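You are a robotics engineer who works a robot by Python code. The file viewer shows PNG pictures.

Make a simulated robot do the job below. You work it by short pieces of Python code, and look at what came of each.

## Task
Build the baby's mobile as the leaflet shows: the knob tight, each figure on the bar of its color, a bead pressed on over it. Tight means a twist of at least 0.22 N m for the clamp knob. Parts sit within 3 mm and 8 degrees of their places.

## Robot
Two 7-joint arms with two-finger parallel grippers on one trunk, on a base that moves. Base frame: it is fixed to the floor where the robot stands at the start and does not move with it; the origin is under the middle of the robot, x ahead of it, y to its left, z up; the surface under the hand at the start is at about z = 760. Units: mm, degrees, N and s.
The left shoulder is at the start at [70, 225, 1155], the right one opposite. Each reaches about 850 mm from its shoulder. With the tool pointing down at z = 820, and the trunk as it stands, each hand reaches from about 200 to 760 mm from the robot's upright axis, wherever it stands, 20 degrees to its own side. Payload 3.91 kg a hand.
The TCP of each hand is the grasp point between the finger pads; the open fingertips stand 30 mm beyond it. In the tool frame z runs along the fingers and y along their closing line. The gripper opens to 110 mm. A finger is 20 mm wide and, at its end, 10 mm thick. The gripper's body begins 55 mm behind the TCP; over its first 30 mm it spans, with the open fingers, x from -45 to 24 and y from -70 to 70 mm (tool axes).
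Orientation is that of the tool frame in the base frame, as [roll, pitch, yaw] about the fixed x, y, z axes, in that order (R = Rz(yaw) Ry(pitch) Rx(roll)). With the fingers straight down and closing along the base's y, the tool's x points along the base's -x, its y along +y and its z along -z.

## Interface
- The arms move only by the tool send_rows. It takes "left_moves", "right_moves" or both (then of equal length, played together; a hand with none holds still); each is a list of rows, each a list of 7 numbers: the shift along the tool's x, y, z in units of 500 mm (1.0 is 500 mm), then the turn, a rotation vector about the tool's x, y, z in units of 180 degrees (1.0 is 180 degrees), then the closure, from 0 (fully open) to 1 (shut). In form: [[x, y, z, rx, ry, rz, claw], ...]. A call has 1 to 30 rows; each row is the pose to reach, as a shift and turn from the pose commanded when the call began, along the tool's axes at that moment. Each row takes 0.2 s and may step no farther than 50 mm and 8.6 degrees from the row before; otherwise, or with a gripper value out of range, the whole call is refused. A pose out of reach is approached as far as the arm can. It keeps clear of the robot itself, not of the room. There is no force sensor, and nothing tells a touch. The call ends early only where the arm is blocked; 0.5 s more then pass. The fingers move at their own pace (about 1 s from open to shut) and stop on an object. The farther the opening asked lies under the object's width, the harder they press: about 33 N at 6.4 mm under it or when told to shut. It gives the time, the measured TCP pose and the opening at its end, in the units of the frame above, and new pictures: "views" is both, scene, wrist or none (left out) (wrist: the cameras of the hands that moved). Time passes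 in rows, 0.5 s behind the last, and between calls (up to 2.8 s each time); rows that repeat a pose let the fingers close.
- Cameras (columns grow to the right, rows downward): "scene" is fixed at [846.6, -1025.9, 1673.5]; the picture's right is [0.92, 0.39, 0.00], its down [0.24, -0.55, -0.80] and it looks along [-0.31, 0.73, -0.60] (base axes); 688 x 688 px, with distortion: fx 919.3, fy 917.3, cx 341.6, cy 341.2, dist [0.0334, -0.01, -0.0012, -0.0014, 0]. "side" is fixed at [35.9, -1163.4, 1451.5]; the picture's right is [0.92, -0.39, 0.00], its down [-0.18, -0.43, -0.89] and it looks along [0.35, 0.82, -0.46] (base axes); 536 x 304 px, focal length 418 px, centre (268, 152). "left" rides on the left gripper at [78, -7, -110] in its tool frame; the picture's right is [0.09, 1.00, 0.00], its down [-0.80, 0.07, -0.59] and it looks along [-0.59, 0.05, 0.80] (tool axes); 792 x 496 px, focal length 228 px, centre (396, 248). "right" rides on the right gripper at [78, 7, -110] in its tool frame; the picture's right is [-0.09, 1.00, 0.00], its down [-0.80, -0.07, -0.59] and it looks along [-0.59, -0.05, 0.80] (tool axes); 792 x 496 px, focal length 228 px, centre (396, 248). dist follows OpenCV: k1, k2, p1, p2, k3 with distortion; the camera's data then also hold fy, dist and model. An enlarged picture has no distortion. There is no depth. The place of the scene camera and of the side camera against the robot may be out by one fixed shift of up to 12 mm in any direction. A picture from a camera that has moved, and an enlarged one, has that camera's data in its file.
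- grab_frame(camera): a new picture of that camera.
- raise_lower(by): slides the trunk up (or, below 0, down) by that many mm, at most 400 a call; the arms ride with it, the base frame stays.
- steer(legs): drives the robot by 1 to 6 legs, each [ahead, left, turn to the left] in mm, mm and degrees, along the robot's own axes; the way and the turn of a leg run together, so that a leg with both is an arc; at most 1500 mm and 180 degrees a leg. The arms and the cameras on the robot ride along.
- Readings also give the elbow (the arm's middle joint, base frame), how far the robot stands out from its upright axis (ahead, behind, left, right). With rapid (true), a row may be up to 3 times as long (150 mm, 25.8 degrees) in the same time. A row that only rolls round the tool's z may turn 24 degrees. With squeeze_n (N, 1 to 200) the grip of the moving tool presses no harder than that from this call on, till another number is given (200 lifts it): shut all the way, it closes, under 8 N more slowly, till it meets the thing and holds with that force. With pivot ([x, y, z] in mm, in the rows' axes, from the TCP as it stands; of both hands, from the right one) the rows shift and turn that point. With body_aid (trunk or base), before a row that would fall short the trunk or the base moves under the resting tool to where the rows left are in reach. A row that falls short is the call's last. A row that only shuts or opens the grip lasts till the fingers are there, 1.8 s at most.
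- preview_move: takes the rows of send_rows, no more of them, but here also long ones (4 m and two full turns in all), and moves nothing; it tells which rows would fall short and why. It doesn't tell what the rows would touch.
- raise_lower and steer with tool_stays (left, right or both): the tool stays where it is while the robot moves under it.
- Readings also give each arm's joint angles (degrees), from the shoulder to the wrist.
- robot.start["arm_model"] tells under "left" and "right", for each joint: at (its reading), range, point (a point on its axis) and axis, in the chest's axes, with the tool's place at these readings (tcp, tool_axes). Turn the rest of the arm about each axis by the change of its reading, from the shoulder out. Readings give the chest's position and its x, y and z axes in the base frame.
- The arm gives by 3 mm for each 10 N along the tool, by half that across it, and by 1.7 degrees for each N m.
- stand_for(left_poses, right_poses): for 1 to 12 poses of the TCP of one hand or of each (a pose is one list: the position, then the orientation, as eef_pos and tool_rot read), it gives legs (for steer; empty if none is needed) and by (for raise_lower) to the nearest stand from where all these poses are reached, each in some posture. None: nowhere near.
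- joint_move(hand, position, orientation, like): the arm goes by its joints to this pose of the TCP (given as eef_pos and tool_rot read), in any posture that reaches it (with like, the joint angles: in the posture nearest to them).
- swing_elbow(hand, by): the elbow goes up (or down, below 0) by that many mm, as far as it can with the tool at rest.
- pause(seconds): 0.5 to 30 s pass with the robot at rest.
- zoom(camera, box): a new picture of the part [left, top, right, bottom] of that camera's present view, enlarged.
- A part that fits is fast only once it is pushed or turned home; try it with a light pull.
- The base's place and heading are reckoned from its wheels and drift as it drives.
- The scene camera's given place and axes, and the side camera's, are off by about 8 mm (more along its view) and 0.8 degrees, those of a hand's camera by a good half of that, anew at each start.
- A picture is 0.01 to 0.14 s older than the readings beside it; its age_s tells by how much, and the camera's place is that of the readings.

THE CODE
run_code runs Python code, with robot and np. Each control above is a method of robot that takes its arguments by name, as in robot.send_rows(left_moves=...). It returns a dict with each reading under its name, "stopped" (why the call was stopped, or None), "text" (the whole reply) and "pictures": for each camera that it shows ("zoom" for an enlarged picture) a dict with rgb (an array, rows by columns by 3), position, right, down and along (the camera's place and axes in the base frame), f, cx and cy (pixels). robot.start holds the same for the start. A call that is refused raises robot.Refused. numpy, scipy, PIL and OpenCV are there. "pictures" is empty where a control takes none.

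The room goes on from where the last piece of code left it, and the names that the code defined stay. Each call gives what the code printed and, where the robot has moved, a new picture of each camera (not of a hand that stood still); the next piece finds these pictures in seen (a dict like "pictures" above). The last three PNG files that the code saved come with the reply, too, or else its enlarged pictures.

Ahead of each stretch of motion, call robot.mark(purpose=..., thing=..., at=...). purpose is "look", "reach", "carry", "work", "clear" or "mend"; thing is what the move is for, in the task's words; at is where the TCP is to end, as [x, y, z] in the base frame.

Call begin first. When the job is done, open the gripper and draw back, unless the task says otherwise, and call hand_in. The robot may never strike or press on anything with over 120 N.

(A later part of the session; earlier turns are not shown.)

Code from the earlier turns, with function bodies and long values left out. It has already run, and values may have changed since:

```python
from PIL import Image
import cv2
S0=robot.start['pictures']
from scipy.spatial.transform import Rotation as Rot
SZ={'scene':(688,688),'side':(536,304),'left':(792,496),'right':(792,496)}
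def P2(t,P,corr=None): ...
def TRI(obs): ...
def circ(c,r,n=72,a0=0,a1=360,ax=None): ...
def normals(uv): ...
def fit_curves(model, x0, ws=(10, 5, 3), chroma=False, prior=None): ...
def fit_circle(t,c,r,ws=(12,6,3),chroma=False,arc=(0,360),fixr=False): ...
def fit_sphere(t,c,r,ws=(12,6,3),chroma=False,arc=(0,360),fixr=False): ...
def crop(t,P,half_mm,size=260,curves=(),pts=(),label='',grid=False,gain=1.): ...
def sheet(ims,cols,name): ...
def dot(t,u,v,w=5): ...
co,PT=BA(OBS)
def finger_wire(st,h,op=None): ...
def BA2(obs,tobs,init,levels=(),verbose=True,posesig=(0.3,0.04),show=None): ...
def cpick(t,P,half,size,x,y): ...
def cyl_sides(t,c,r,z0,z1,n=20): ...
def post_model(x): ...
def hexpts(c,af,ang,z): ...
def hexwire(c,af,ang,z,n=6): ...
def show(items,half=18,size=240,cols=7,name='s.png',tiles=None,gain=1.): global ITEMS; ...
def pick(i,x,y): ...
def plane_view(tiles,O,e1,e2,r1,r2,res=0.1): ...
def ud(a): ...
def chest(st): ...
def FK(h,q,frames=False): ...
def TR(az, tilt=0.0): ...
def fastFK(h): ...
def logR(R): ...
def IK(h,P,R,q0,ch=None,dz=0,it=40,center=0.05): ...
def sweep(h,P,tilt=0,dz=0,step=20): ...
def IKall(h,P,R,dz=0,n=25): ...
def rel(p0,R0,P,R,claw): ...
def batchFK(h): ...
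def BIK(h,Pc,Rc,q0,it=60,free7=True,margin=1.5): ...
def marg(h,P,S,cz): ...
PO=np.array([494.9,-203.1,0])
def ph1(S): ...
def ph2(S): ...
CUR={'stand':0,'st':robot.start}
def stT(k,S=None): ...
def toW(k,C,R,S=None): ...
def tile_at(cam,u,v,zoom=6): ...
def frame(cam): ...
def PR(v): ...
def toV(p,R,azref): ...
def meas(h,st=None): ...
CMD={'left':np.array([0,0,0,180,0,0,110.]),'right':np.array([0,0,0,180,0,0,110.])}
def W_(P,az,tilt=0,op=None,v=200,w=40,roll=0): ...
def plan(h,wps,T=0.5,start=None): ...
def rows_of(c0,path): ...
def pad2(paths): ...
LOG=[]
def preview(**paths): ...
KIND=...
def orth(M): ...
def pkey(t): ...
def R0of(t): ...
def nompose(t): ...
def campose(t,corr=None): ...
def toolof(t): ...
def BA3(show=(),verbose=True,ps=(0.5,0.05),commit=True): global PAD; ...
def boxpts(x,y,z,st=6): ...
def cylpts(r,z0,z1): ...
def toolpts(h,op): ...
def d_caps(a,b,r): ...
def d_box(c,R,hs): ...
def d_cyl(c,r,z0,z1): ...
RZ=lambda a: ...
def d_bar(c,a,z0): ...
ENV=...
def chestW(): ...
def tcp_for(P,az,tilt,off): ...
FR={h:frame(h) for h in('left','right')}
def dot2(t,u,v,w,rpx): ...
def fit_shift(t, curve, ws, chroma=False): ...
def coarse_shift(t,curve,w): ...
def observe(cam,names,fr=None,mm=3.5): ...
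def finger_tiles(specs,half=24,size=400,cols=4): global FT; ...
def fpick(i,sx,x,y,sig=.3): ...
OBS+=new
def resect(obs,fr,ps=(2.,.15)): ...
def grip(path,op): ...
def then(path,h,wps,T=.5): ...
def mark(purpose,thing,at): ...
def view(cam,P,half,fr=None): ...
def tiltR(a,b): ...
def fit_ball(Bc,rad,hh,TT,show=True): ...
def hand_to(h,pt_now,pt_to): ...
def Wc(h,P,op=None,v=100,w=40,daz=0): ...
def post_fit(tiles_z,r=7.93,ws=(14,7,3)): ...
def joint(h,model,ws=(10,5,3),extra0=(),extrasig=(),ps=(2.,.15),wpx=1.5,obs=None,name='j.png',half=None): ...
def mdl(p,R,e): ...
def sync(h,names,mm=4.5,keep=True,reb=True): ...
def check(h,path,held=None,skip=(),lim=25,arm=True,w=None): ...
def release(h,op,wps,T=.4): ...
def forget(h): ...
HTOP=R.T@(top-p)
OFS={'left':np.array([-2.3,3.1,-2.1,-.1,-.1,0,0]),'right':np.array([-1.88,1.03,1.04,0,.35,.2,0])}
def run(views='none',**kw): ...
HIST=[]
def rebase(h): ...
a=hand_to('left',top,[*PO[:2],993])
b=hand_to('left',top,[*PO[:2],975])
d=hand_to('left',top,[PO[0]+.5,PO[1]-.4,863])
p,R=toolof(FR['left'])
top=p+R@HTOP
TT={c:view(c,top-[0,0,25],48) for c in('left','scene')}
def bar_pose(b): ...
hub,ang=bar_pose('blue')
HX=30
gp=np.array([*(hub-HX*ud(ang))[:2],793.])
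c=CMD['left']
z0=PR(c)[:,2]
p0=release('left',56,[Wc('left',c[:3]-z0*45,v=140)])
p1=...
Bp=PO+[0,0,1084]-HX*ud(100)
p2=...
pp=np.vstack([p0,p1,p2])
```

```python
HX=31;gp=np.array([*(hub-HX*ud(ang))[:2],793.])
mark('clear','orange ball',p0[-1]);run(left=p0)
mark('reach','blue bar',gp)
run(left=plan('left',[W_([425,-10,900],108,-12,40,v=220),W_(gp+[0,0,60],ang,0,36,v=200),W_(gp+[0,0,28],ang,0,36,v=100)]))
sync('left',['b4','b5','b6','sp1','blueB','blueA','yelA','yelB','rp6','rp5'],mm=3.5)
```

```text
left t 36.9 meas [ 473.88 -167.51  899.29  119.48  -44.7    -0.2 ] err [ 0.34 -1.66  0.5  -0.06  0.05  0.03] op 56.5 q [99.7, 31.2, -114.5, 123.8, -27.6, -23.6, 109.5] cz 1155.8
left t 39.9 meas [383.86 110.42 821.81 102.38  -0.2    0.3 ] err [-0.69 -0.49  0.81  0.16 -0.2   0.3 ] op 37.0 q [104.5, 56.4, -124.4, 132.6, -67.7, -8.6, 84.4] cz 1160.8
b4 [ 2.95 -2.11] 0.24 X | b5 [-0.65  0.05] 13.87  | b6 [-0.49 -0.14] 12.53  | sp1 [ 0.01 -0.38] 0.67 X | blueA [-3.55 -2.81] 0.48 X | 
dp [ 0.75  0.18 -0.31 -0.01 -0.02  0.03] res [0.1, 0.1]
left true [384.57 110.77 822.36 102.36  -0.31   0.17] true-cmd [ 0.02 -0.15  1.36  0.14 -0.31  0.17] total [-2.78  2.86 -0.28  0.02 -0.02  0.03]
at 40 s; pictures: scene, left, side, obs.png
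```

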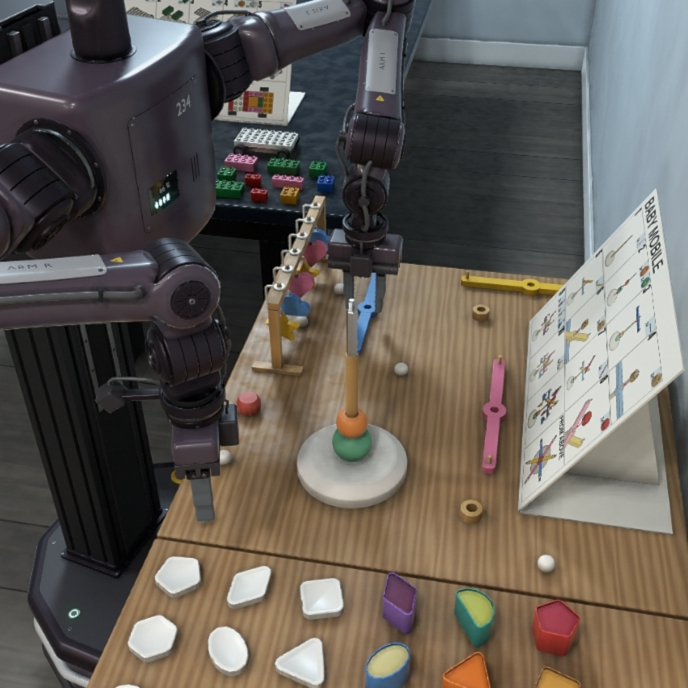

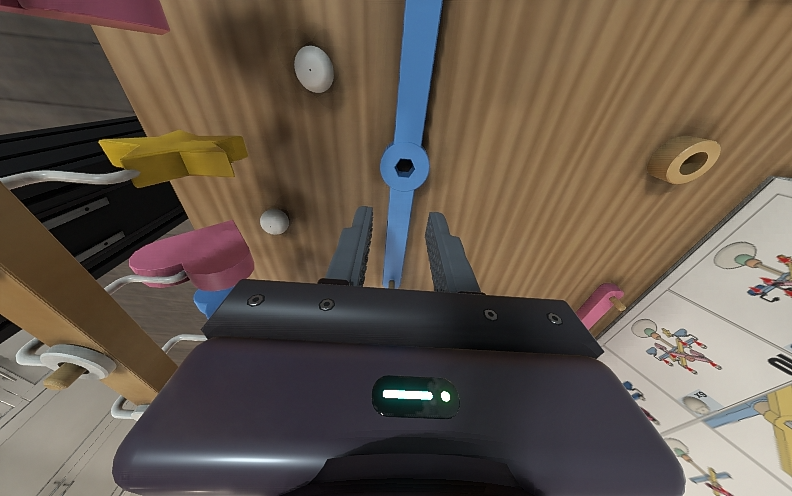

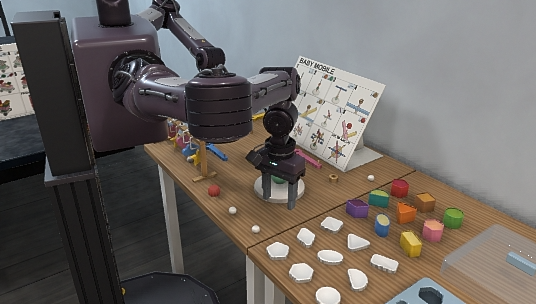

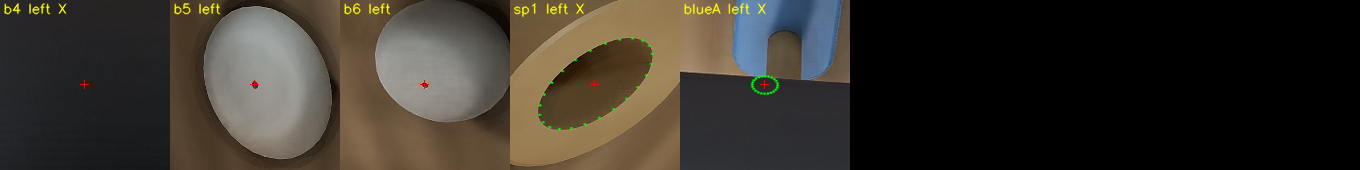

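```python
def observe(cam,names,fr=None,mm=3.5):
    fr=fr or frame(cam);out=[]
    for n in names:
        P=PT[n];C,R=campose(fr);dist=(P-C)@R[:,2]
        if dist<20 or (C[2]-P[2])/np.linalg.norm(C-P)<.13: continue
        u,v=P2(fr,P)[0];W,H=SZ[cam]
        if not(4<u<W-4 and 4<v<H-4): continue
        if cam in MASK and MASK[cam][int(v),int(u)]: continue
        k=KIND[n];zoom=6 if k[0]=='dot' else float(np.clip(dist*H/fr['f']/(3*k[1]+3*mm),2,6))
        t=tile_at(cam,u,v,zoom);u0,v0=P2(t,P)[0];cur=[];pm=t['f']/dist
        if k[0]=='dot':
            *uv,e=dot2(t,u0,v0,mm*pm,.45*pm);ok=e>1.5;sh=R[:,:2]@(np.array(uv)-[u0,v0])/pm
        else:
            cv=circ(P,k[1]) if k[0]=='circ' else hexwire(P,k[1]*2,k[2],P[2],10)
            sh=coarse_shift(t,cv,mm*pm);s2,e=fit_shift(t,cv+sh,(3,2));sh=sh+s2;uv=P2(t,P+sh)[0];cur=[(cv+sh)[::3]];ok=e<max(.45,.09*pm)
        if ok: out.append((n,t,uv[0],uv[1],.5 if k[0]=='dot' or k[1]>4 else .9))
        print(n,(R.T@sh).round(2)[:2],round(e,2),'' if ok else 'X',end=' | ')
        observe.ims.append(crop(t,P+sh,14,170,curves=cur,pts=[P+sh],label=n+' '+cam+('' if ok else ' X')))
    print();return out
MASK={}
for h,poly in(('left',[(238,279),(570,297),(604,353),(686,480),(686,496),(112,496),(112,460),(202,330)]),('right',[(238,281),(542,262),(570,305),(636,400),(620,430),(545,470),(540,496),(255,496),(250,470),(164,430),(222,320)])):
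    m=np.zeros((496,792),np.uint8);cv2.fillPoly(m,[np.array(poly,np.int32)],1);MASK[h]=m
t=view('left',hub,22)
def hexedges(c,af,ang,z,n=10):
    h=hexpts(c,af,ang,z);return [np.linspace(h[i],h[(i+1)%6],n+4)[2:-2] for i in range(6)]
m=lambda x:[(t,L) for L in hexedges(x[:2],x[2],x[3],772.3)]+[(t,circ([x[0],x[1],772.3],x[4],30,a,a+90)) for a in(ang+45,ang+225)]
x,e,d=fit_curves(m,[*hub[:2],12.6,ang,16.8],ws=(14,7,3));print(x,e)
Image.fromarray(crop(t,hub,22,700,curves=[P for _,P in m(x)],gain=1.4)).save('s.png')
for b in('blue','yel','pink'):
    PT[b+'hub']=bar_pose(b)[0];KIND[b+'hub']=('hex',x[2]/2,bar_pose(b)[1])
forget('left');sync('left',['b5','b6','sp1','bluehub'],mm=2.5)
```

```text
[378.06493475 141.07364497  12.36285332 102.16215785  16.94811503] 0.11241435568147348
b5 [-0.65  0.05] 13.81  | b6 [-0.49 -0.14] 12.54  | sp1 [ 0.01 -0.38] 0.68  | bluehub [-0.71  0.04] 0.11  | 
dp [ 1.12  0.21  0.01  0.03 -0.17  0.01] res [0.6, 1.0, 0.4, 1.4]
left true [384.63 110.67 822.06 102.29  -0.27   0.3 ] true-cmd [ 0.06 -0.1  -0.3  -0.07  0.04  0.13] total [-2.73  2.76 -0.59 -0.04  0.01  0.16]
at 40 s; pictures: s.png, obs.png
```

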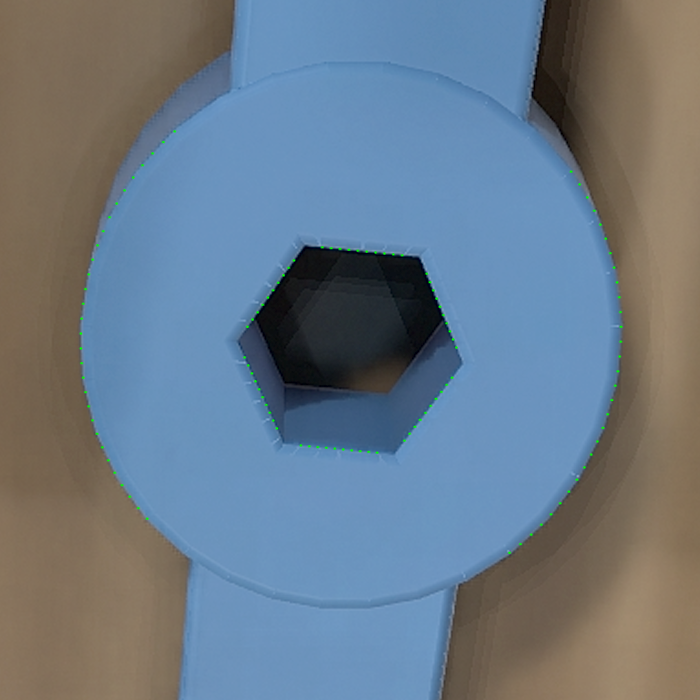

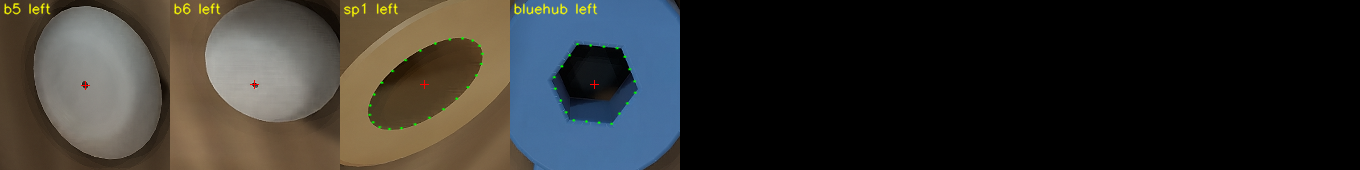

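```python
def heldbar(hx=HX,zb=32.7): return np.concatenate([boxpts((hx-119,hx+119),(-9,9),(zb-12,zb)),cylpts(17,zb-12,zb)+[hx,0,0]]+[cylpts(3,zb-26,zb-12)+[hx+s*109.6,0,0] for s in(-1,1)])
Bp=PO+[0,0,1083]-HX*ud(100)
pg=grip(plan('left',[W_(gp,ang,0,30,v=60)],T=.4),0)
pc=plan('left',[W_(gp+[5,0,60],ang,0,v=130),W_([420,20,1040],101,0,v=230),W_([455,-90,1100],100,0,v=230),W_(Bp+[0,0,14],100,0,v=180),W_(Bp,100,0,v=50)],start=pg[-1])
check('left',np.vstack([pg,pc]),held=heldbar(),skip=['blue','table'],w=18)
mark('reach','blue bar',gp);ok=run(left=pg)
if ok and 13<CUR['st']['left_opening']<20:
    ENV.pop('blue');mark('carry','blue bar',Bp-[0,0,91]);run(left=pc)
    sync('left',['b1','b2','b3','b4','b6','knob','sp2','sp1','pinkhub','pinkA','pinkB','rp1','rp2'],mm=4)
```

```text
left 24 rows; near: [(('held', 'post'), (8.3, 24.0)), (('body', 'figs'), (12.3, 6.0)), (('finger', 'post'), (18.5, 24.0))] ikerr 0.0 q [ 137.  -17. -116.   70.  -67.   55.   98.]
left t 42.6 meas [383.86 109.62 792.11 102.38   0.     0.  ] err [-0.69 -1.29 -0.89  0.16  0.    0.  ] op 17.0 q [99.8, 54.3, -125.8, 129.3, -64.3, -12.8, 82.7] cz 1160.8
!! clock: 46.3
left_eef_pos: [498.2, -227.2, 1092.0]
left_tool_rot: [179.8, 0.0, 100.3]
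left_opening: 17.0
left_joint angles: [134.5, -13.6, -108.6, 70.7, -77.4, 49.9, 93.0]
left_elbow: [339.2, 36.0, 1353.7]
left hand out of reach, approached as far as the arm can: row 16 (row 16: the arm would meet the robot's body; short by 7.0 mm and 0.0 degrees)
right_eef_pos: [397.4, -410.2, 901.0]
right_tool_rot: [-179.8, -0.3, -150.2]
right_opening: 60.5
right_joint angles: [140.4, 74.6, -143.4, 133.2, -79.4, 5.6, 113.4]
right_elbow: [200.7, -614.0, 1219.3]
left joints allow a turn about the tool's z of: [10.0, -80.0]
trunk travel left (down, up): [-654.0, 286.0]
robot x, y, heading: [61.9, -101.4, 0.1]
stands out: [496.0, 265.0, 289.0, 589.0]
chest position: [65.0, -102.1, 1159.0]
chest axes: [[1.0, -0.0005, -0.0034], [0.0005, 1.0, 0.0019], [0.0034, -0.0019, 1.0]]
left t 46.3 meas [ 497.78 -226.22 1091.99  100.28    0.     -0.2 ] err [-2.86  7.91  8.99  0.28  0.   -0.2 ] op 17.0 q [134.5, -13.6, -108.6, 70.7, -77.4, 49.9, 93.0] cz 1159.0
b1 [0.79 0.46] 16.4  | b2 [0.51 0.41] 12.16  | b3 [0.2  1.11] 14.33  | knob [1.08 0.72] 15.15  | sp2 [0.26 0.87] 0.05  | pinkhub [0.34 1.54] 0.13  | pinkA [0.86 0.55] 0.31  | 
dp [-0.55  0.08 -0.2   0.09  0.03 -0.08] res [0.2, 0.5, 0.2, 0.4, 0.8, 0.6, 3.1]
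left true [ 498.18 -227.14 1092.36  100.25    0.05   -0.23] true-cmd [-2.45  6.99  9.36  0.25  0.05 -0.23] total [-5.17  9.75  8.78  0.2   0.06 -0.07]
at 46 s; pictures: scene, left, side, obs.png
```

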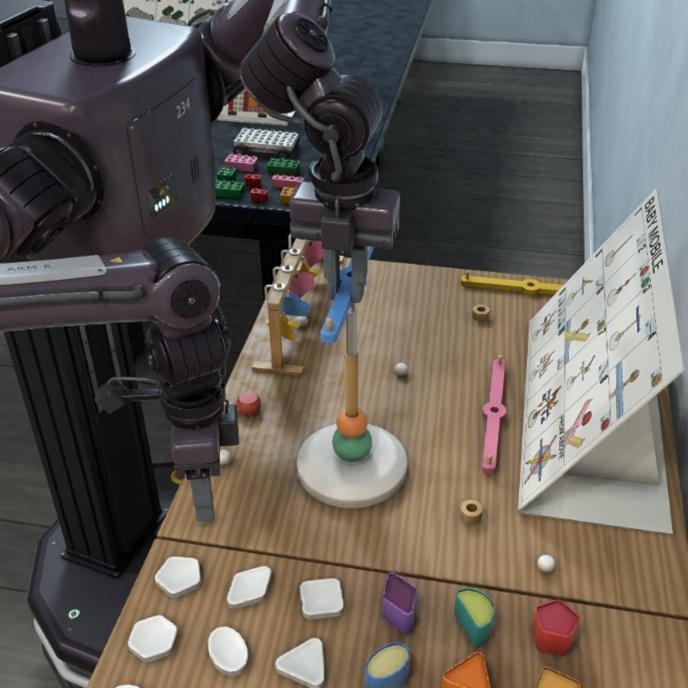

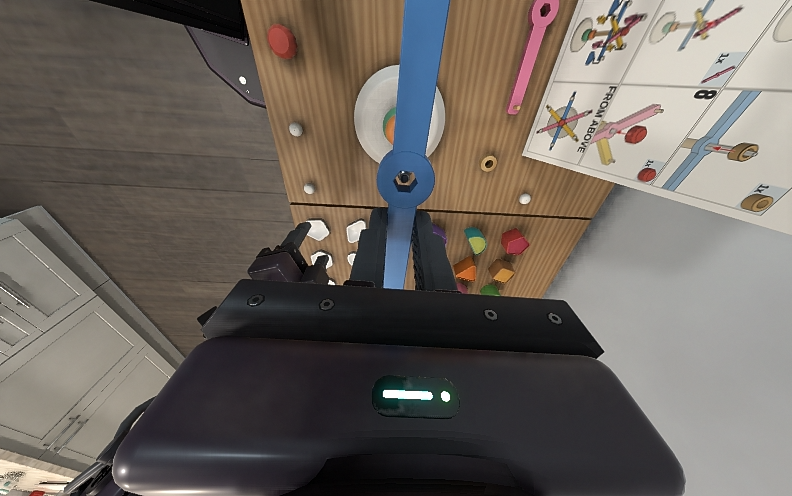

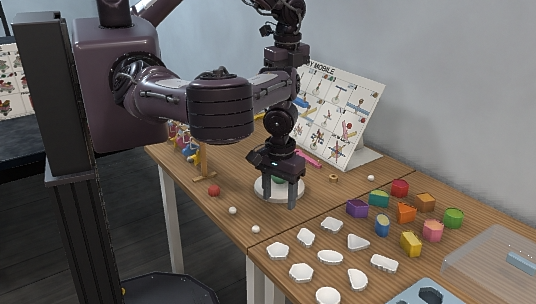

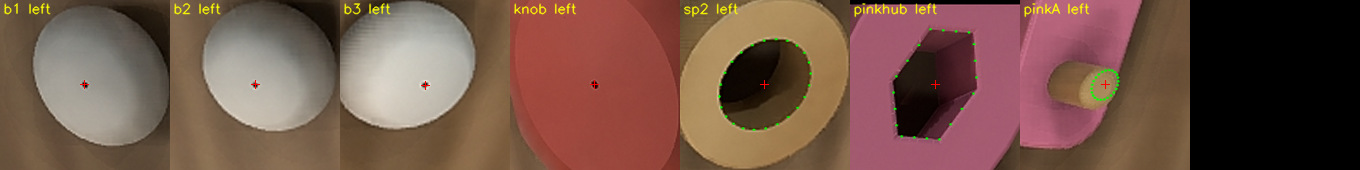

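```python
OFS['left'][:3]=[-2.7,2.8,-.6]
def hub_in_hand(h='left',hx=HX,zt=20.7,show=True):
    p,R=toolof(FR[h]);c=p+R@[hx,0,zt];t=view(h,c,24)
    def cur(x):
        Q=R@Rot.from_euler('z',x[3],degrees=True).as_matrix();o=p+R@x[:3]
        Ls=hexedges([0,0],12.38,0,0)+[circ([0,0,0],16.95,30,a,a+90) for a in(45,225)]+[np.linspace([20,s*9,0.3],[a,s*9,0.3],12) for s in(-1,1) for a in(26,)]
        return [(t,L@Q.T+o) for L in Ls[:8]]
    sh=coarse_shift(t,np.concatenate([L for _,L in cur(np.array([hx,0,zt,0.]))]),25);d=R.T@sh
    x,e,_=fit_curves(cur,[hx+d[0],d[1],zt+d[2],0],ws=(10,5,3));print('hub in tool',x.round(2),round(e,2))
    if show: Image.fromarray(crop(t,c,22,600,curves=[L for _,L in cur(x)],pts=[PT['stud']],gain=1.4)).save('h.png')
    return x
HB=hub_in_hand();p,R=toolof(FR['left']);hubw=p+R@HB[:3];print(hubw)
c=CMD['left'];a=hand_to('left',hubw,[*PO[:2],1062]);b=hand_to('left',hubw,[*PO[:2],971.5]);print(a)
pp=plan('left',[W_(a,100,0,v=30),W_(b,100,0,v=60)]);preview(left=pp)
for dy in(-5,-10): preview(left=pp+[0,dy,0,0,0,0,0])
```

```text
hub in tool [32.33 -0.18 20.59  0.38] 0.16
[ 492.33393856 -195.32435648 1071.79703325]
[ 501.10100172 -235.41580516 1082.56703564]
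preview 13 rows: every row is in reach
preview 13 rows: left hand would fall short: row 1, 2, 3, 4 (row 1: the arm would meet the robot's body; short by 4.0 mm and 0.0 degrees; another posture of the arm reaches the last pose; with body_aid the robot looks for a place from which the rows are in reach)
preview 13 rows: left hand would fall short: row 1, 2, 3, 4, 5, 6 (row 1: the arm would meet the robot's body; short by 9.0 mm and 0.0 degrees; another posture of the arm reaches the last pose; with body_aid the robot looks for a place from which the rows are in reach)
at 46 s; pictures: scene, side, h.png
```

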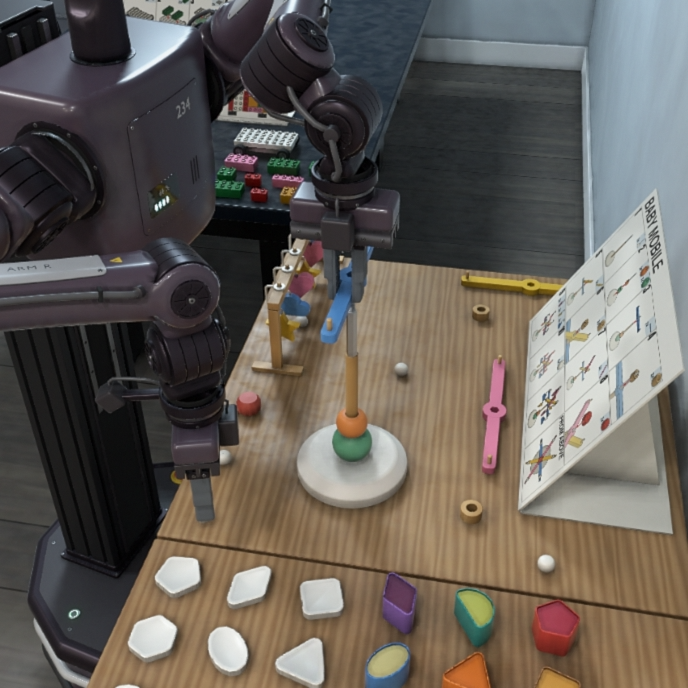

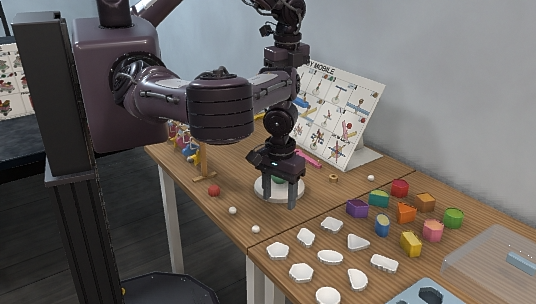

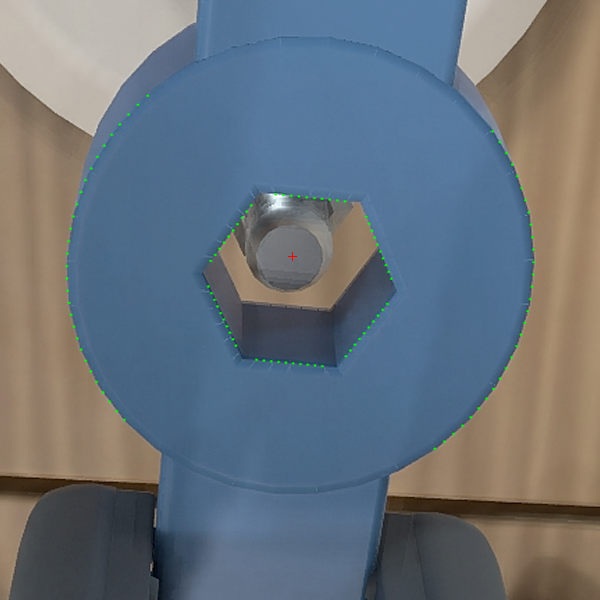

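```python
a=hand_to('left',hubw,[*PO[:2],1060])
run(left=plan('left',[W_(a,100.4,0,v=30)],T=.4))
sync('left',['b1','b2','b3','knob','sp2','pinkhub'],mm=3)
p,R=toolof(FR['left']);hubw=p+R@HB[:3];print('hub',hubw.round(2))
def hubcurves(p,R,HB):
    Q=R@Rot.from_euler('z',HB[3],degrees=True).as_matrix();o=p+R@HB[:3]
    return [L@Q.T+o for L in hexedges([0,0],12.38,0,0,4)+[circ([0,0,0],16.95,36),circ([0,0,12],16.95,36),circ([-109.6,0,-14],2.2,10),circ([109.6,0,-14],2.2,10)]]
def look_hub(h='left'):
    p,R=toolof(FR[h]);hubw=p+R@HB[:3];ims=[]
    for c,P in((h,hubw),('scene',hubw-[0,0,15]),('side',hubw-[0,0,15]),('scene',p+R@(HB[:3]+[-109.6,0,-10]))):
        t=view(c,P,28);ims.append(crop(t,P,26,450,curves=hubcurves(p,R,HB)+[circ(PT['stud'],2.9,12),hexwire(PO,11.7,100,1024.3,4)],label=c,gain=1.3))
    sheet(ims,4,'h.png')
look_hub()
```

```text
left t 48.1 meas [ 500.47 -235.92 1079.79  100.28    0.     -0.3 ] err [-0.63 -0.51 -0.78 -0.12  0.   -0.3 ] op 17.0 q [129.9, -15.0, -105.7, 67.1, -81.8, 45.1, 90.3] cz 1159.2
b1 [1.14 0.81] 15.8  | b2 [1.06 1.06] 16.44  | b3 [2.12 1.69] 12.02  | knob [1.28 0.63] 15.24  | sp2 [1.79 1.17] 0.18  | 
dp [-0.69 -0.56  1.15  0.12 -0.07 -0.08] res [0.2, 0.2, 0.5, 0.2, 0.5]
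left true [ 502.11 -235.12 1080.26  100.24    0.07   -0.23] true-cmd [ 1.01  0.3  -0.31 -0.16  0.07 -0.23] total [-1.69  3.1  -0.91  0.04  0.13 -0.3 ]
hub [ 496.27 -203.29 1059.71]
at 48 s; pictures: scene, left, side, obs.png, h.png
```

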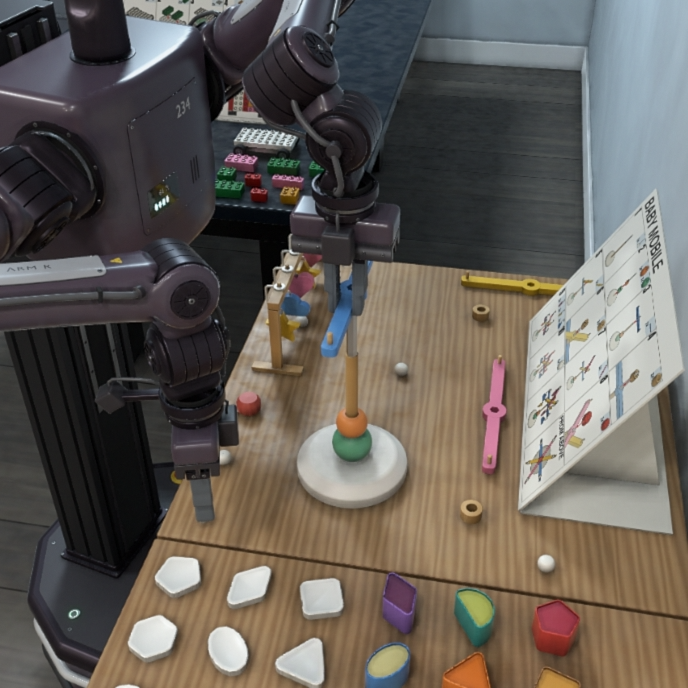

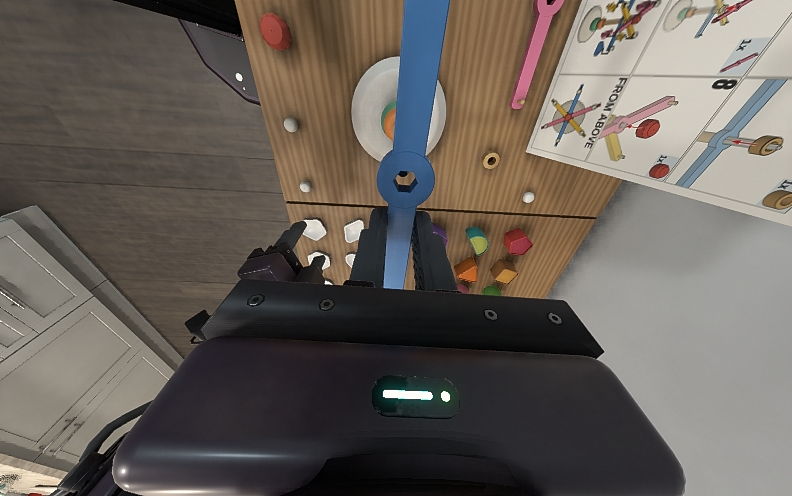

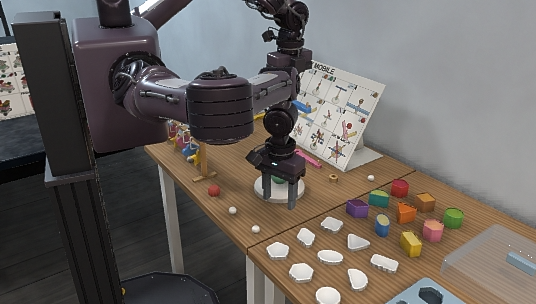

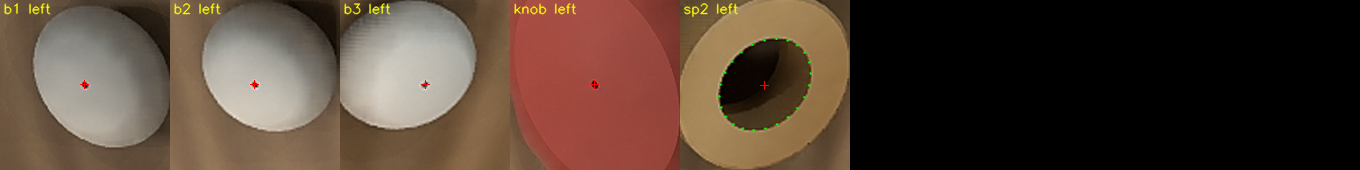

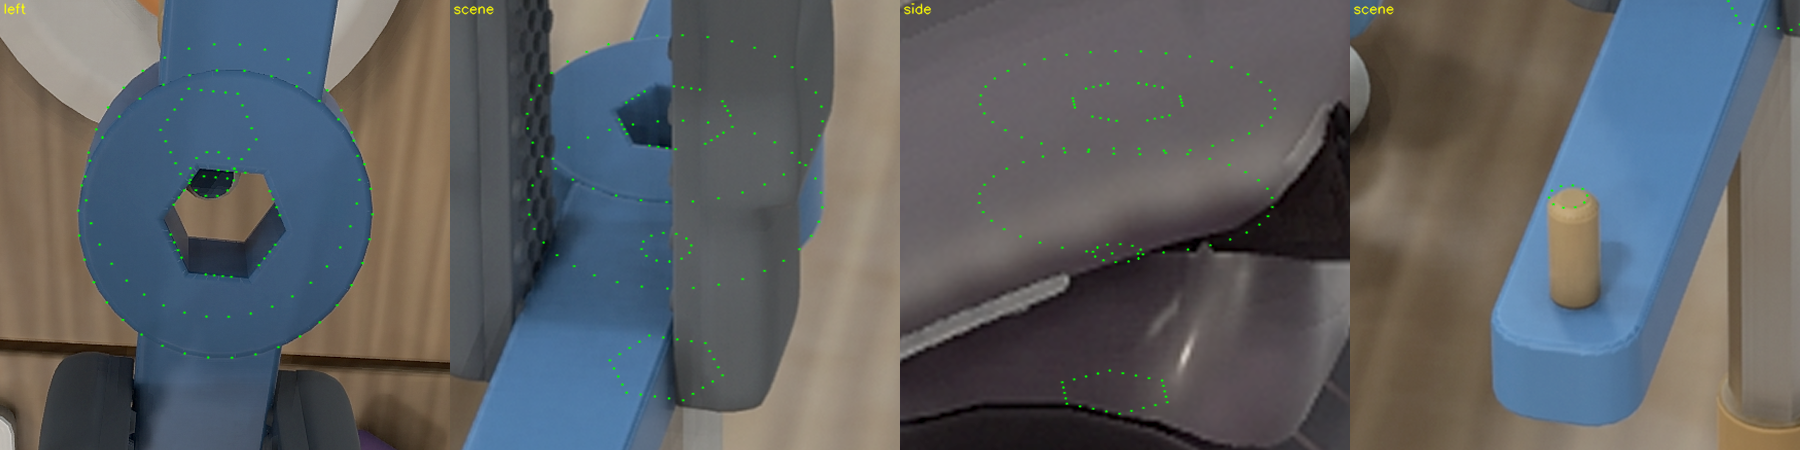

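```python
a=hand_to('left',hubw,[*PO[:2],1055]);b=hand_to('left',hubw,[*PO[:2],1022]);d=hand_to('left',hubw,[*PO[:2],972.3])
pp=plan('left',[W_(a,100.4,0,v=15),W_(b,100.4,0,v=35),W_(d+[0,0,8],100.4,0,v=60),W_(d,100.4,0,v=30)],T=.4)
run(left=pp)
sync('left',['b1','b2','b3','knob','sp2','pinkhub'],mm=3)
p,R=toolof(FR['left']);hubw=p+R@HB[:3];print('hub',hubw.round(2));look_hub()
```

```text
left t 51.1 meas [ 499.86 -235.62  993.39  100.18   -0.1     0.1 ] err [-1.23 -0.19  0.54 -0.22 -0.1   0.1 ] op 17.0 q [124.7, -14.0, -112.5, 76.5, -66.6, 39.7, 102.4] cz 1158.8
b1 [1.35 1.14] 15.93  | b2 [1.12 0.71] 14.15  | b3 [0.05 1.02] 12.19  | knob [1.67 1.95] 13.87  | sp2 [-0.02  0.89] 0.07  | 
dp [ 0.08  0.2  -0.95  0.13 -0.09 -0.05] res [0.3, 0.2, 0.5, 0.2, 0.7]
left true [ 501.01 -235.27  993.8   100.17   -0.04    0.21] true-cmd [-0.09  0.16  0.95 -0.23 -0.04  0.21] total [-1.78  3.26  0.04 -0.19  0.1  -0.09]
hub [ 495.05 -203.5   973.19]
at 51 s; pictures: scene, left, side, obs.png, h.png
```

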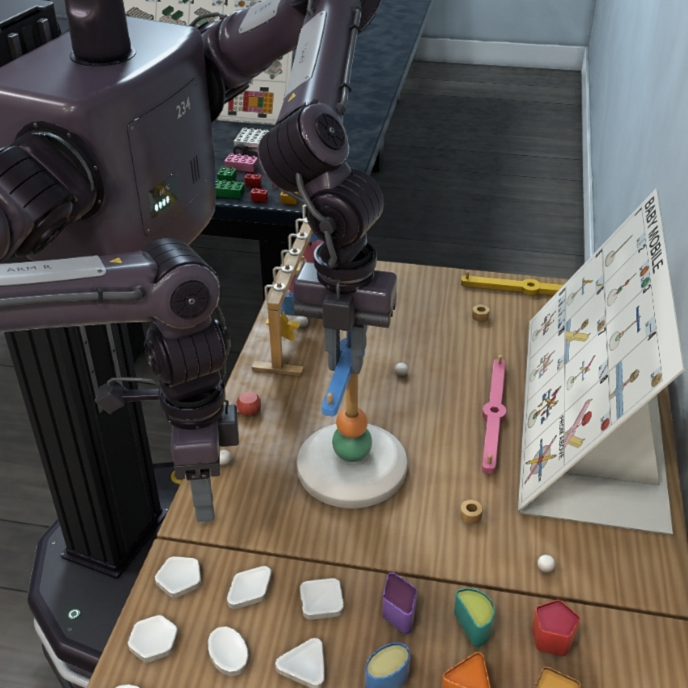

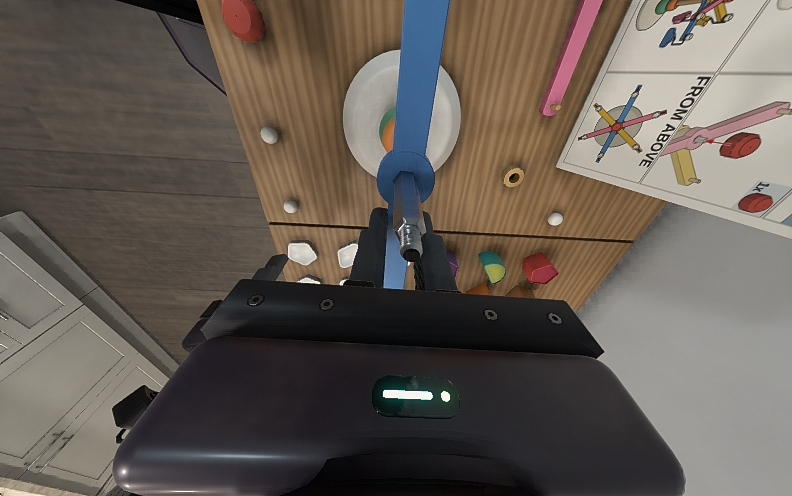

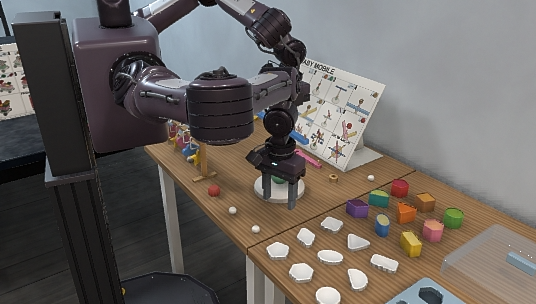

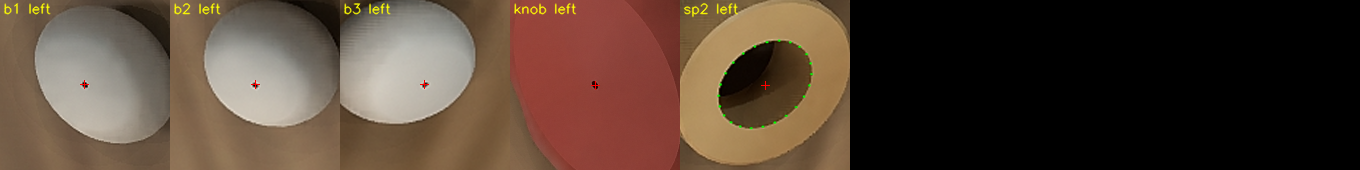

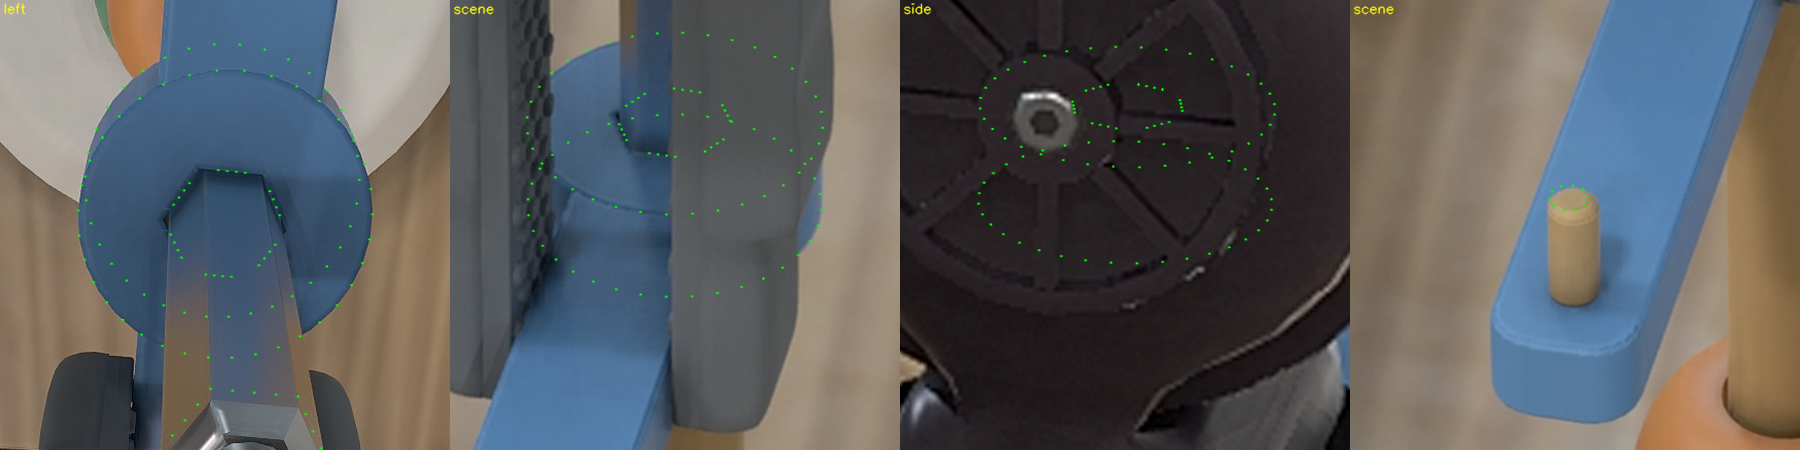

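```python
ENV['blue']=d_bar(PO,100,960)
hubY,angY=bar_pose('yel');gpY=np.array([*(hubY-HX*ud(angY))[:2],793.]);c=CMD['left']
p0=release('left',38,[W_(c[:3]+[0,0,60],100.2,0,v=130)])
pL=plan('left',[W_(c[:3]+[0,0,75]+ud(100)*70,100,0,v=180),W_([520,150,980],45,0,36,v=230,w=42),W_(gpY+[0,0,70],angY,0,36,v=220,w=42),W_(gpY+[0,0,28],angY,0,36,v=100)],start=p0[-1])
gpS=np.array([*PT['sp2'][:2],794.3])
pR=plan('right',[W_([560,-450,890],205,0,50,v=200),W_([665,-330,870],200,0,48,v=200),W_(gpS+[0,0,55],200,0,48,v=160),W_(gpS+[0,0,30],200,0,48,v=90)])
check('left',np.vstack([p0,pL]));check('right',pR);preview(left=np.vstack([p0,pL]),right=np.vstack([np.repeat(CMD['right'][None],len(p0),0),pR]))
pR2=plan('right',[W_(gpS,200,0,48),W_(gpS+[0,0,60],200,0,28),W_([610,-215,1070],190,0),W_(PO+[0,0,1095],185,0),W_(PO+[0,0,1006],185,0)],start=pR[-1])
check('right',np.vstack([pR,pR2]));preview(left=np.vstack([p0,pL]),right=np.vstack([np.repeat(CMD['right'][None],len(p0),0),pR,pR2]))
```

```text
left 25 rows; near: [(('finger', 'blue'), (-0.6, 0.0)), (('body', 'post'), (6.8, 1.0)), (('finger', 'post'), (10.1, 8.3)), (('finger', 'yel'), (20.5, 25.0))] ikerr 0.0 q [ 100.   55. -121.   77.  -69.   11.  -55.]
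right 16 rows; near: [(('finger', 'sp2'), (19.7, 16.0))] ikerr 0.0 q [  92.   11. -114.   52.  -73.   16.  113.]
preview 25 rows: every row is in reach
right 32 rows; near: [(('finger', 'blue'), (3.0, 32.0)), (('finger', 'post'), (4.1, 28.7)), (('finger', 'sp2'), (13.0, 18.0)), (('body', 'post'), (19.0, 32.0))] ikerr 0.0 q [ 128.   29. -114.  110.  -74.   29.  163.]
preview 38 rows: every row is in reach
at 51 s; pictures: scene, side
```

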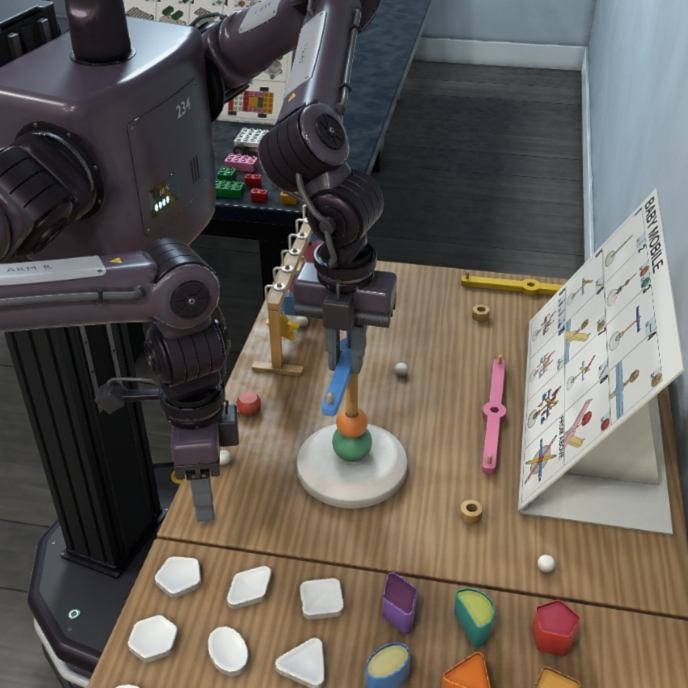

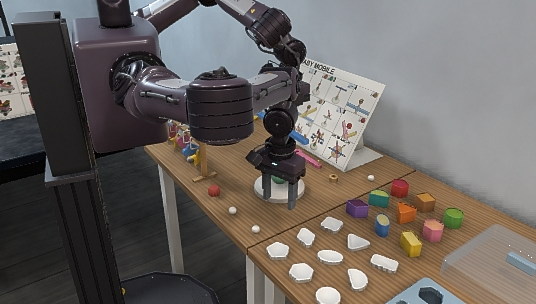

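```python
mark('clear','blue bar',p0[-1]);run(left=p0)
mark('reach','spacer (right hand), and the yellow bar (left hand)',gpS)
run(left=pL,right=np.vstack([np.repeat(CMD['right'][None],2,0),pR]))
sync('left',['yelhub','yelA','yelB','sp1','b5','b4','pinkB'],mm=4)
sync('right',['sp2','b3','b2','b1','b4','pinkA','pinkhub','pinkB','knob'],mm=5)
```

```text
left t 53.4 meas [ 498.87 -235.52 1052.89  100.68    0.      0.2 ] err [-2.14 -0.26 -0.91  0.48  0.    0.2 ] op 37.7 q [131.0, -14.4, -110.6, 72.7, -71.8, 47.0, 98.2] cz 1158.8
left t 58.3 meas [579.83 305.96 821.1   12.68  -0.1    0.1 ] err [-2.45  1.12  0.1   0.29 -0.1   0.1 ] op 36.1 q [103.2, 55.3, -124.8, 80.0, -67.6, 11.2, -52.7] cz 1157.7
right t 58.3 meas [ 670.65 -223.77  823.87  199.98   -0.2    -0.1 ] err [-0.1   0.28 -0.43 -0.02 -0.2  -0.1 ] op 48.4 q [97.3, 11.4, -122.8, 58.7, -65.4, 21.6, 120.0] cz 1157.7
yelhub [ 0.94 -1.36] 0.11  | sp1 [ 0.96 -0.66] 0.4  | b4 [1.43 0.11] 7.47  | pinkB [ 1.61 -0.71] 0.2  | 
dp [-0.81  1.55  0.79  0.16  0.03 -0.1 ] res [0.7, 1.2, 0.2, 0.5]
left true [579.78 304.73 820.73  12.68  -0.05   0.13] true-cmd [-2.5  -0.11 -0.27  0.29 -0.05  0.13] total [-4.28  3.16 -0.23  0.1   0.05  0.04]
sp2 [-1.41 -0.39] 0.07  | pinkA [-2.04 -0.17] 0.29  | pinkhub [-2.91 -0.02] 0.32  | pinkB [-4.24  0.11] 0.25  | 
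dp [ 1.03  0.48 -0.97 -0.01  0.15 -0.11] res [0.4, 0.6, 0.1, 0.1]
right true [ 670.38 -223.79  823.97  200.24   -0.39    0.04] true-cmd [-0.37  0.26 -0.33  0.24 -0.39  0.04] total [-2.25  1.29  0.71  0.24 -0.04  0.24]
at 58 s; pictures: scene, right, left, side, obs.png
```

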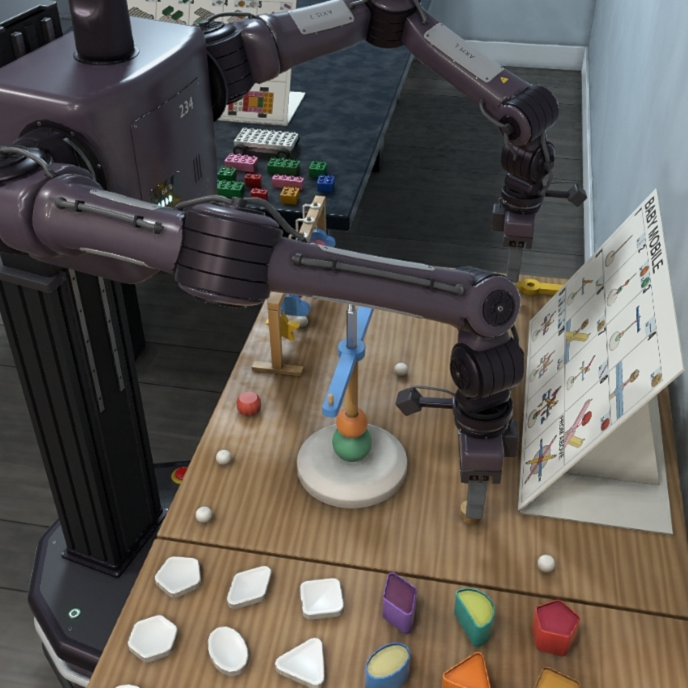

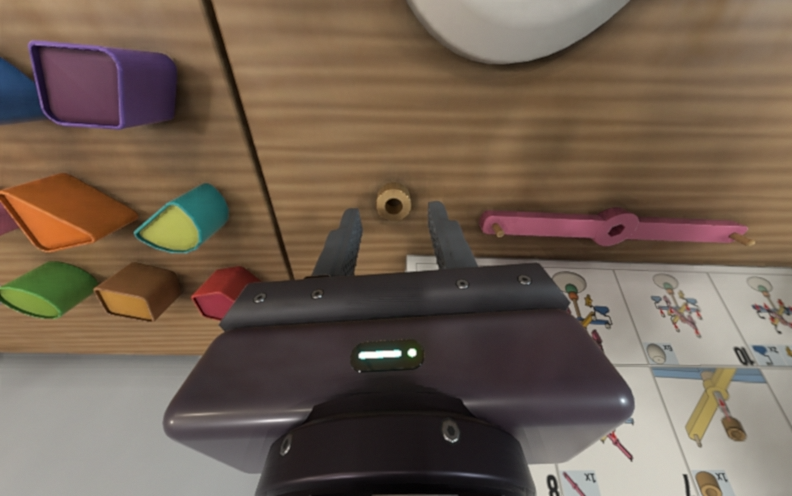

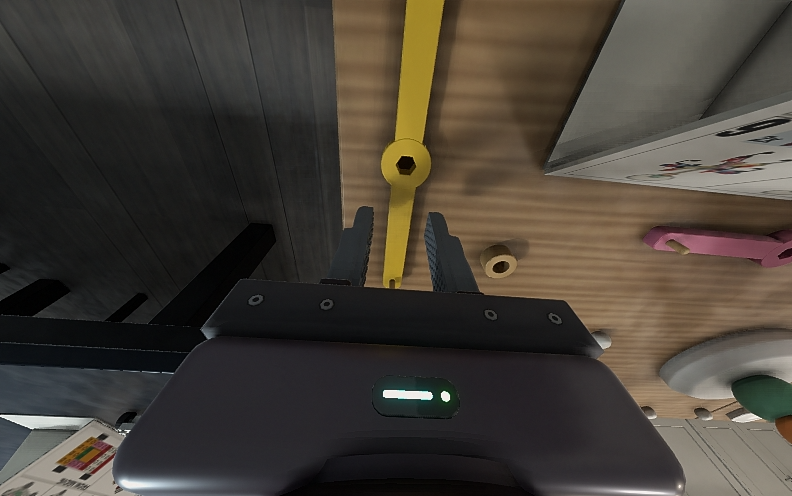

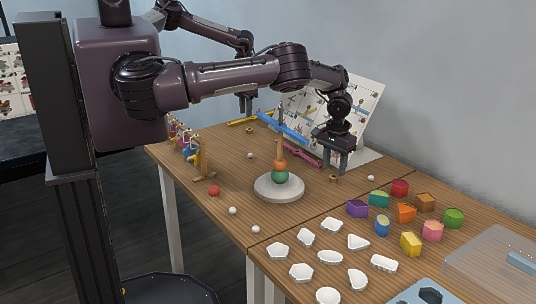

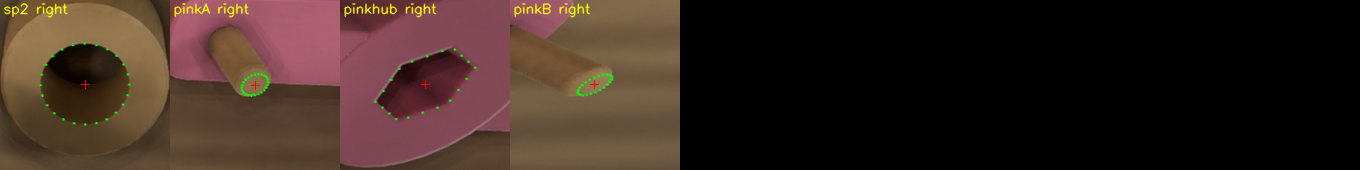

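```python
def fixed_pin(name,P,cams=('scene','side'),r=2.1,mm=2.5,add=True):
    PT[name]=np.array(P,float);KIND[name]=('circ',r);ob=[]
    for c in cams: ob+=observe(c,[name],S0[c],mm)
    if len(ob)>1:
        Q,e=TRI([o[1:4] for o in ob]);print(name,Q.round(2),e,'ang',np.degrees(np.arctan2(*(Q-PO)[1::-1])).round(2),'r',np.linalg.norm((Q-PO)[:2]).round(2));PT[name]=Q
    if add: OBS.extend(ob)
    return ob
observe.ims=[]
for a in(100,280): fixed_pin(f'p{a}',PO+ud(a)*109.7+[0,0,985.6],add=False)
sheet(observe.ims,4,'obs.png')
ims=[crop(view(c,P,28),P,26,450,curves=[circ(PO+[0,0,971.5],16.95,36),circ(PT['stud'],2.9,12),circ(PT['p280'],2.2,12),circ(PT['p100'],2.2,12)],label=c,gain=1.3) for c,P in(('scene',PO+[0,0,968]),('side',PO+[0,0,968]),('side',PT['stud']),('side',PT['p100']))]
sheet(ims,4,'h.png')
```

```text
p100 [ 2.2  -1.29] 0.44  | 
p100 [-1.46  0.75] 0.63 X | 
p280 [ 1.01 -0.03] 0.39  | 
p280 [ 0.7  -0.36] 0.34  | 
p280 [ 515.26 -311.3   985.68] [0.0, 0.0] ang -79.47 r 109.54
at 58 s; pictures: obs.png, h.png
```

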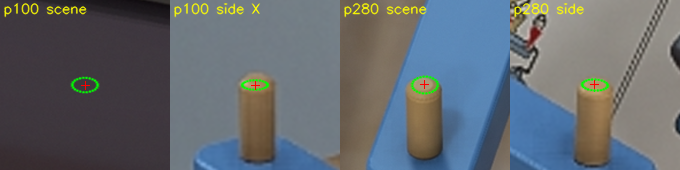

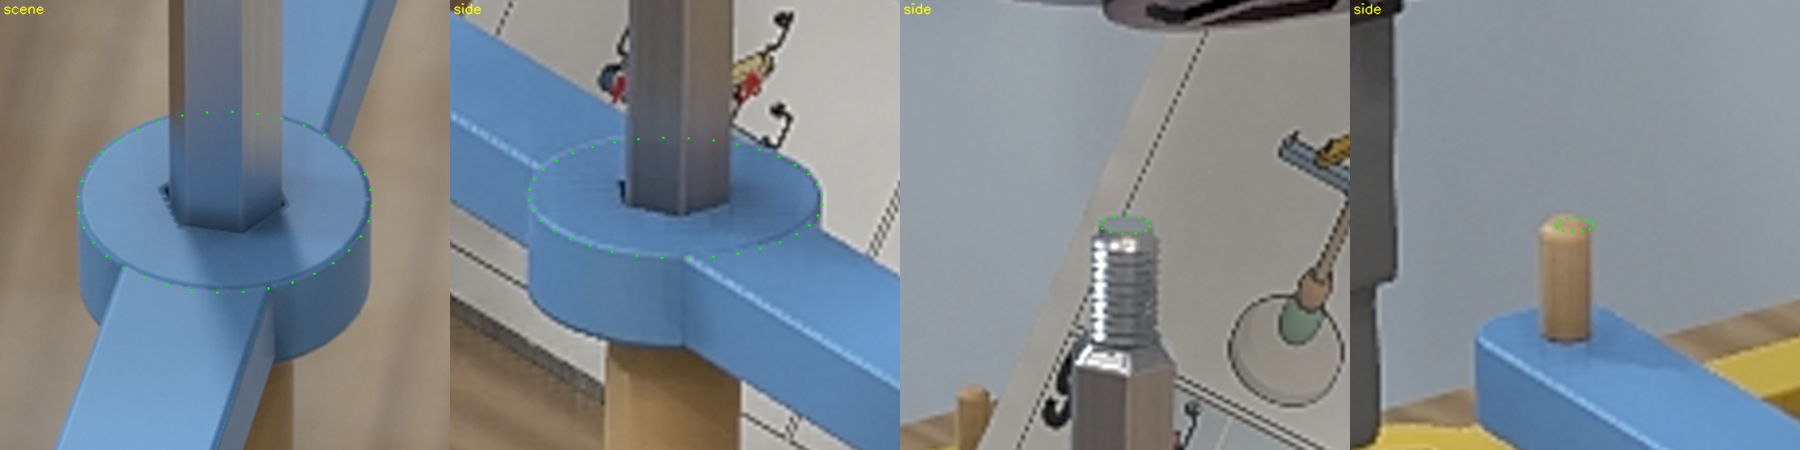

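```python
PT['p100']=np.array([*(2*PO-PT['p280'])[:2],985.9])
heldsp=cylpts(14,18,34)
pg=grip(plan('right',[W_(gpS,200,0,42,v=60)],T=.4),0);Sp=PO+[0,0,1083]
pc=plan('right',[W_(gpS+[-5,0,60],200,0,v=130),W_([620,-218,1020],200,0,v=230),W_([560,-210,1096],200,0,v=200),W_(Sp+[0,0,12],200,0,v=150),W_(Sp,200,0,v=50)],start=pg[-1])
check('right',np.vstack([pg,pc]),held=heldsp,skip=['sp2','table'],w=28);preview(right=np.vstack([pg,pc]))
mark('reach','spacer',gpS);ok=run(right=pg)
if ok and 24<CUR['st']['right_opening']<30:
    ENV.pop('sp2');mark('carry','spacer',PO+[0,0,1006]);run(right=pc)
    sync('right',['b1','b2','b3','b4','knob','sp1','pinkhub','pinkA','pinkB','p280'],mm=4)
```

```text
right 21 rows; near: [(('held', 'post'), (9.2, 21.0)), (('finger', 'post'), (12.5, 21.0))] ikerr 0.0 q [ 140.   27. -116.  106.  -77.   42.  144.]
preview 21 rows: every row is in reach
right t 60.6 meas [ 672.15 -223.37  793.87  199.58    0.     -0.2 ] err [ 1.4   0.68 -0.43 -0.42  0.   -0.2 ] op 26.5 q [93.5, 9.7, -123.5, 54.6, -63.8, 21.3, 119.3] cz 1157.7
right t 63.9 meas [ 495.18 -202.82 1083.49  199.58    0.1    -0.2 ] err [-0.07  0.78  0.49 -0.42  0.1  -0.2 ] op 26.5 q [142.7, 26.0, -119.0, 107.6, -73.4, 43.2, 146.2] cz 1159.5
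b3 [-0.9 -1.1] 3.85  | b4 [-1.72  0.02] 8.55  | sp1 [-2.87 -0.22] 0.34  | pinkhub [-1.5  -0.53] 0.27  | pinkA [2.28 4.31] 0.46 X | pinkB [-1.7  -0.86] 0.27  | p280 [-0.7 -1.1] 0.37  | 
dp [ 1.03  1.51 -1.15  0.07  0.03 -0.08] res [1.1, 1.1, 2.7, 0.7, 1.3, 1.4]
right true [ 496.72 -202.   1083.88  199.63    0.1    -0.01] true-cmd [ 1.47  1.6   0.88 -0.37  0.1  -0.01] total [-0.78  2.89  1.59 -0.13  0.07  0.23]
at 64 s; pictures: scene, right, side, obs.png
```

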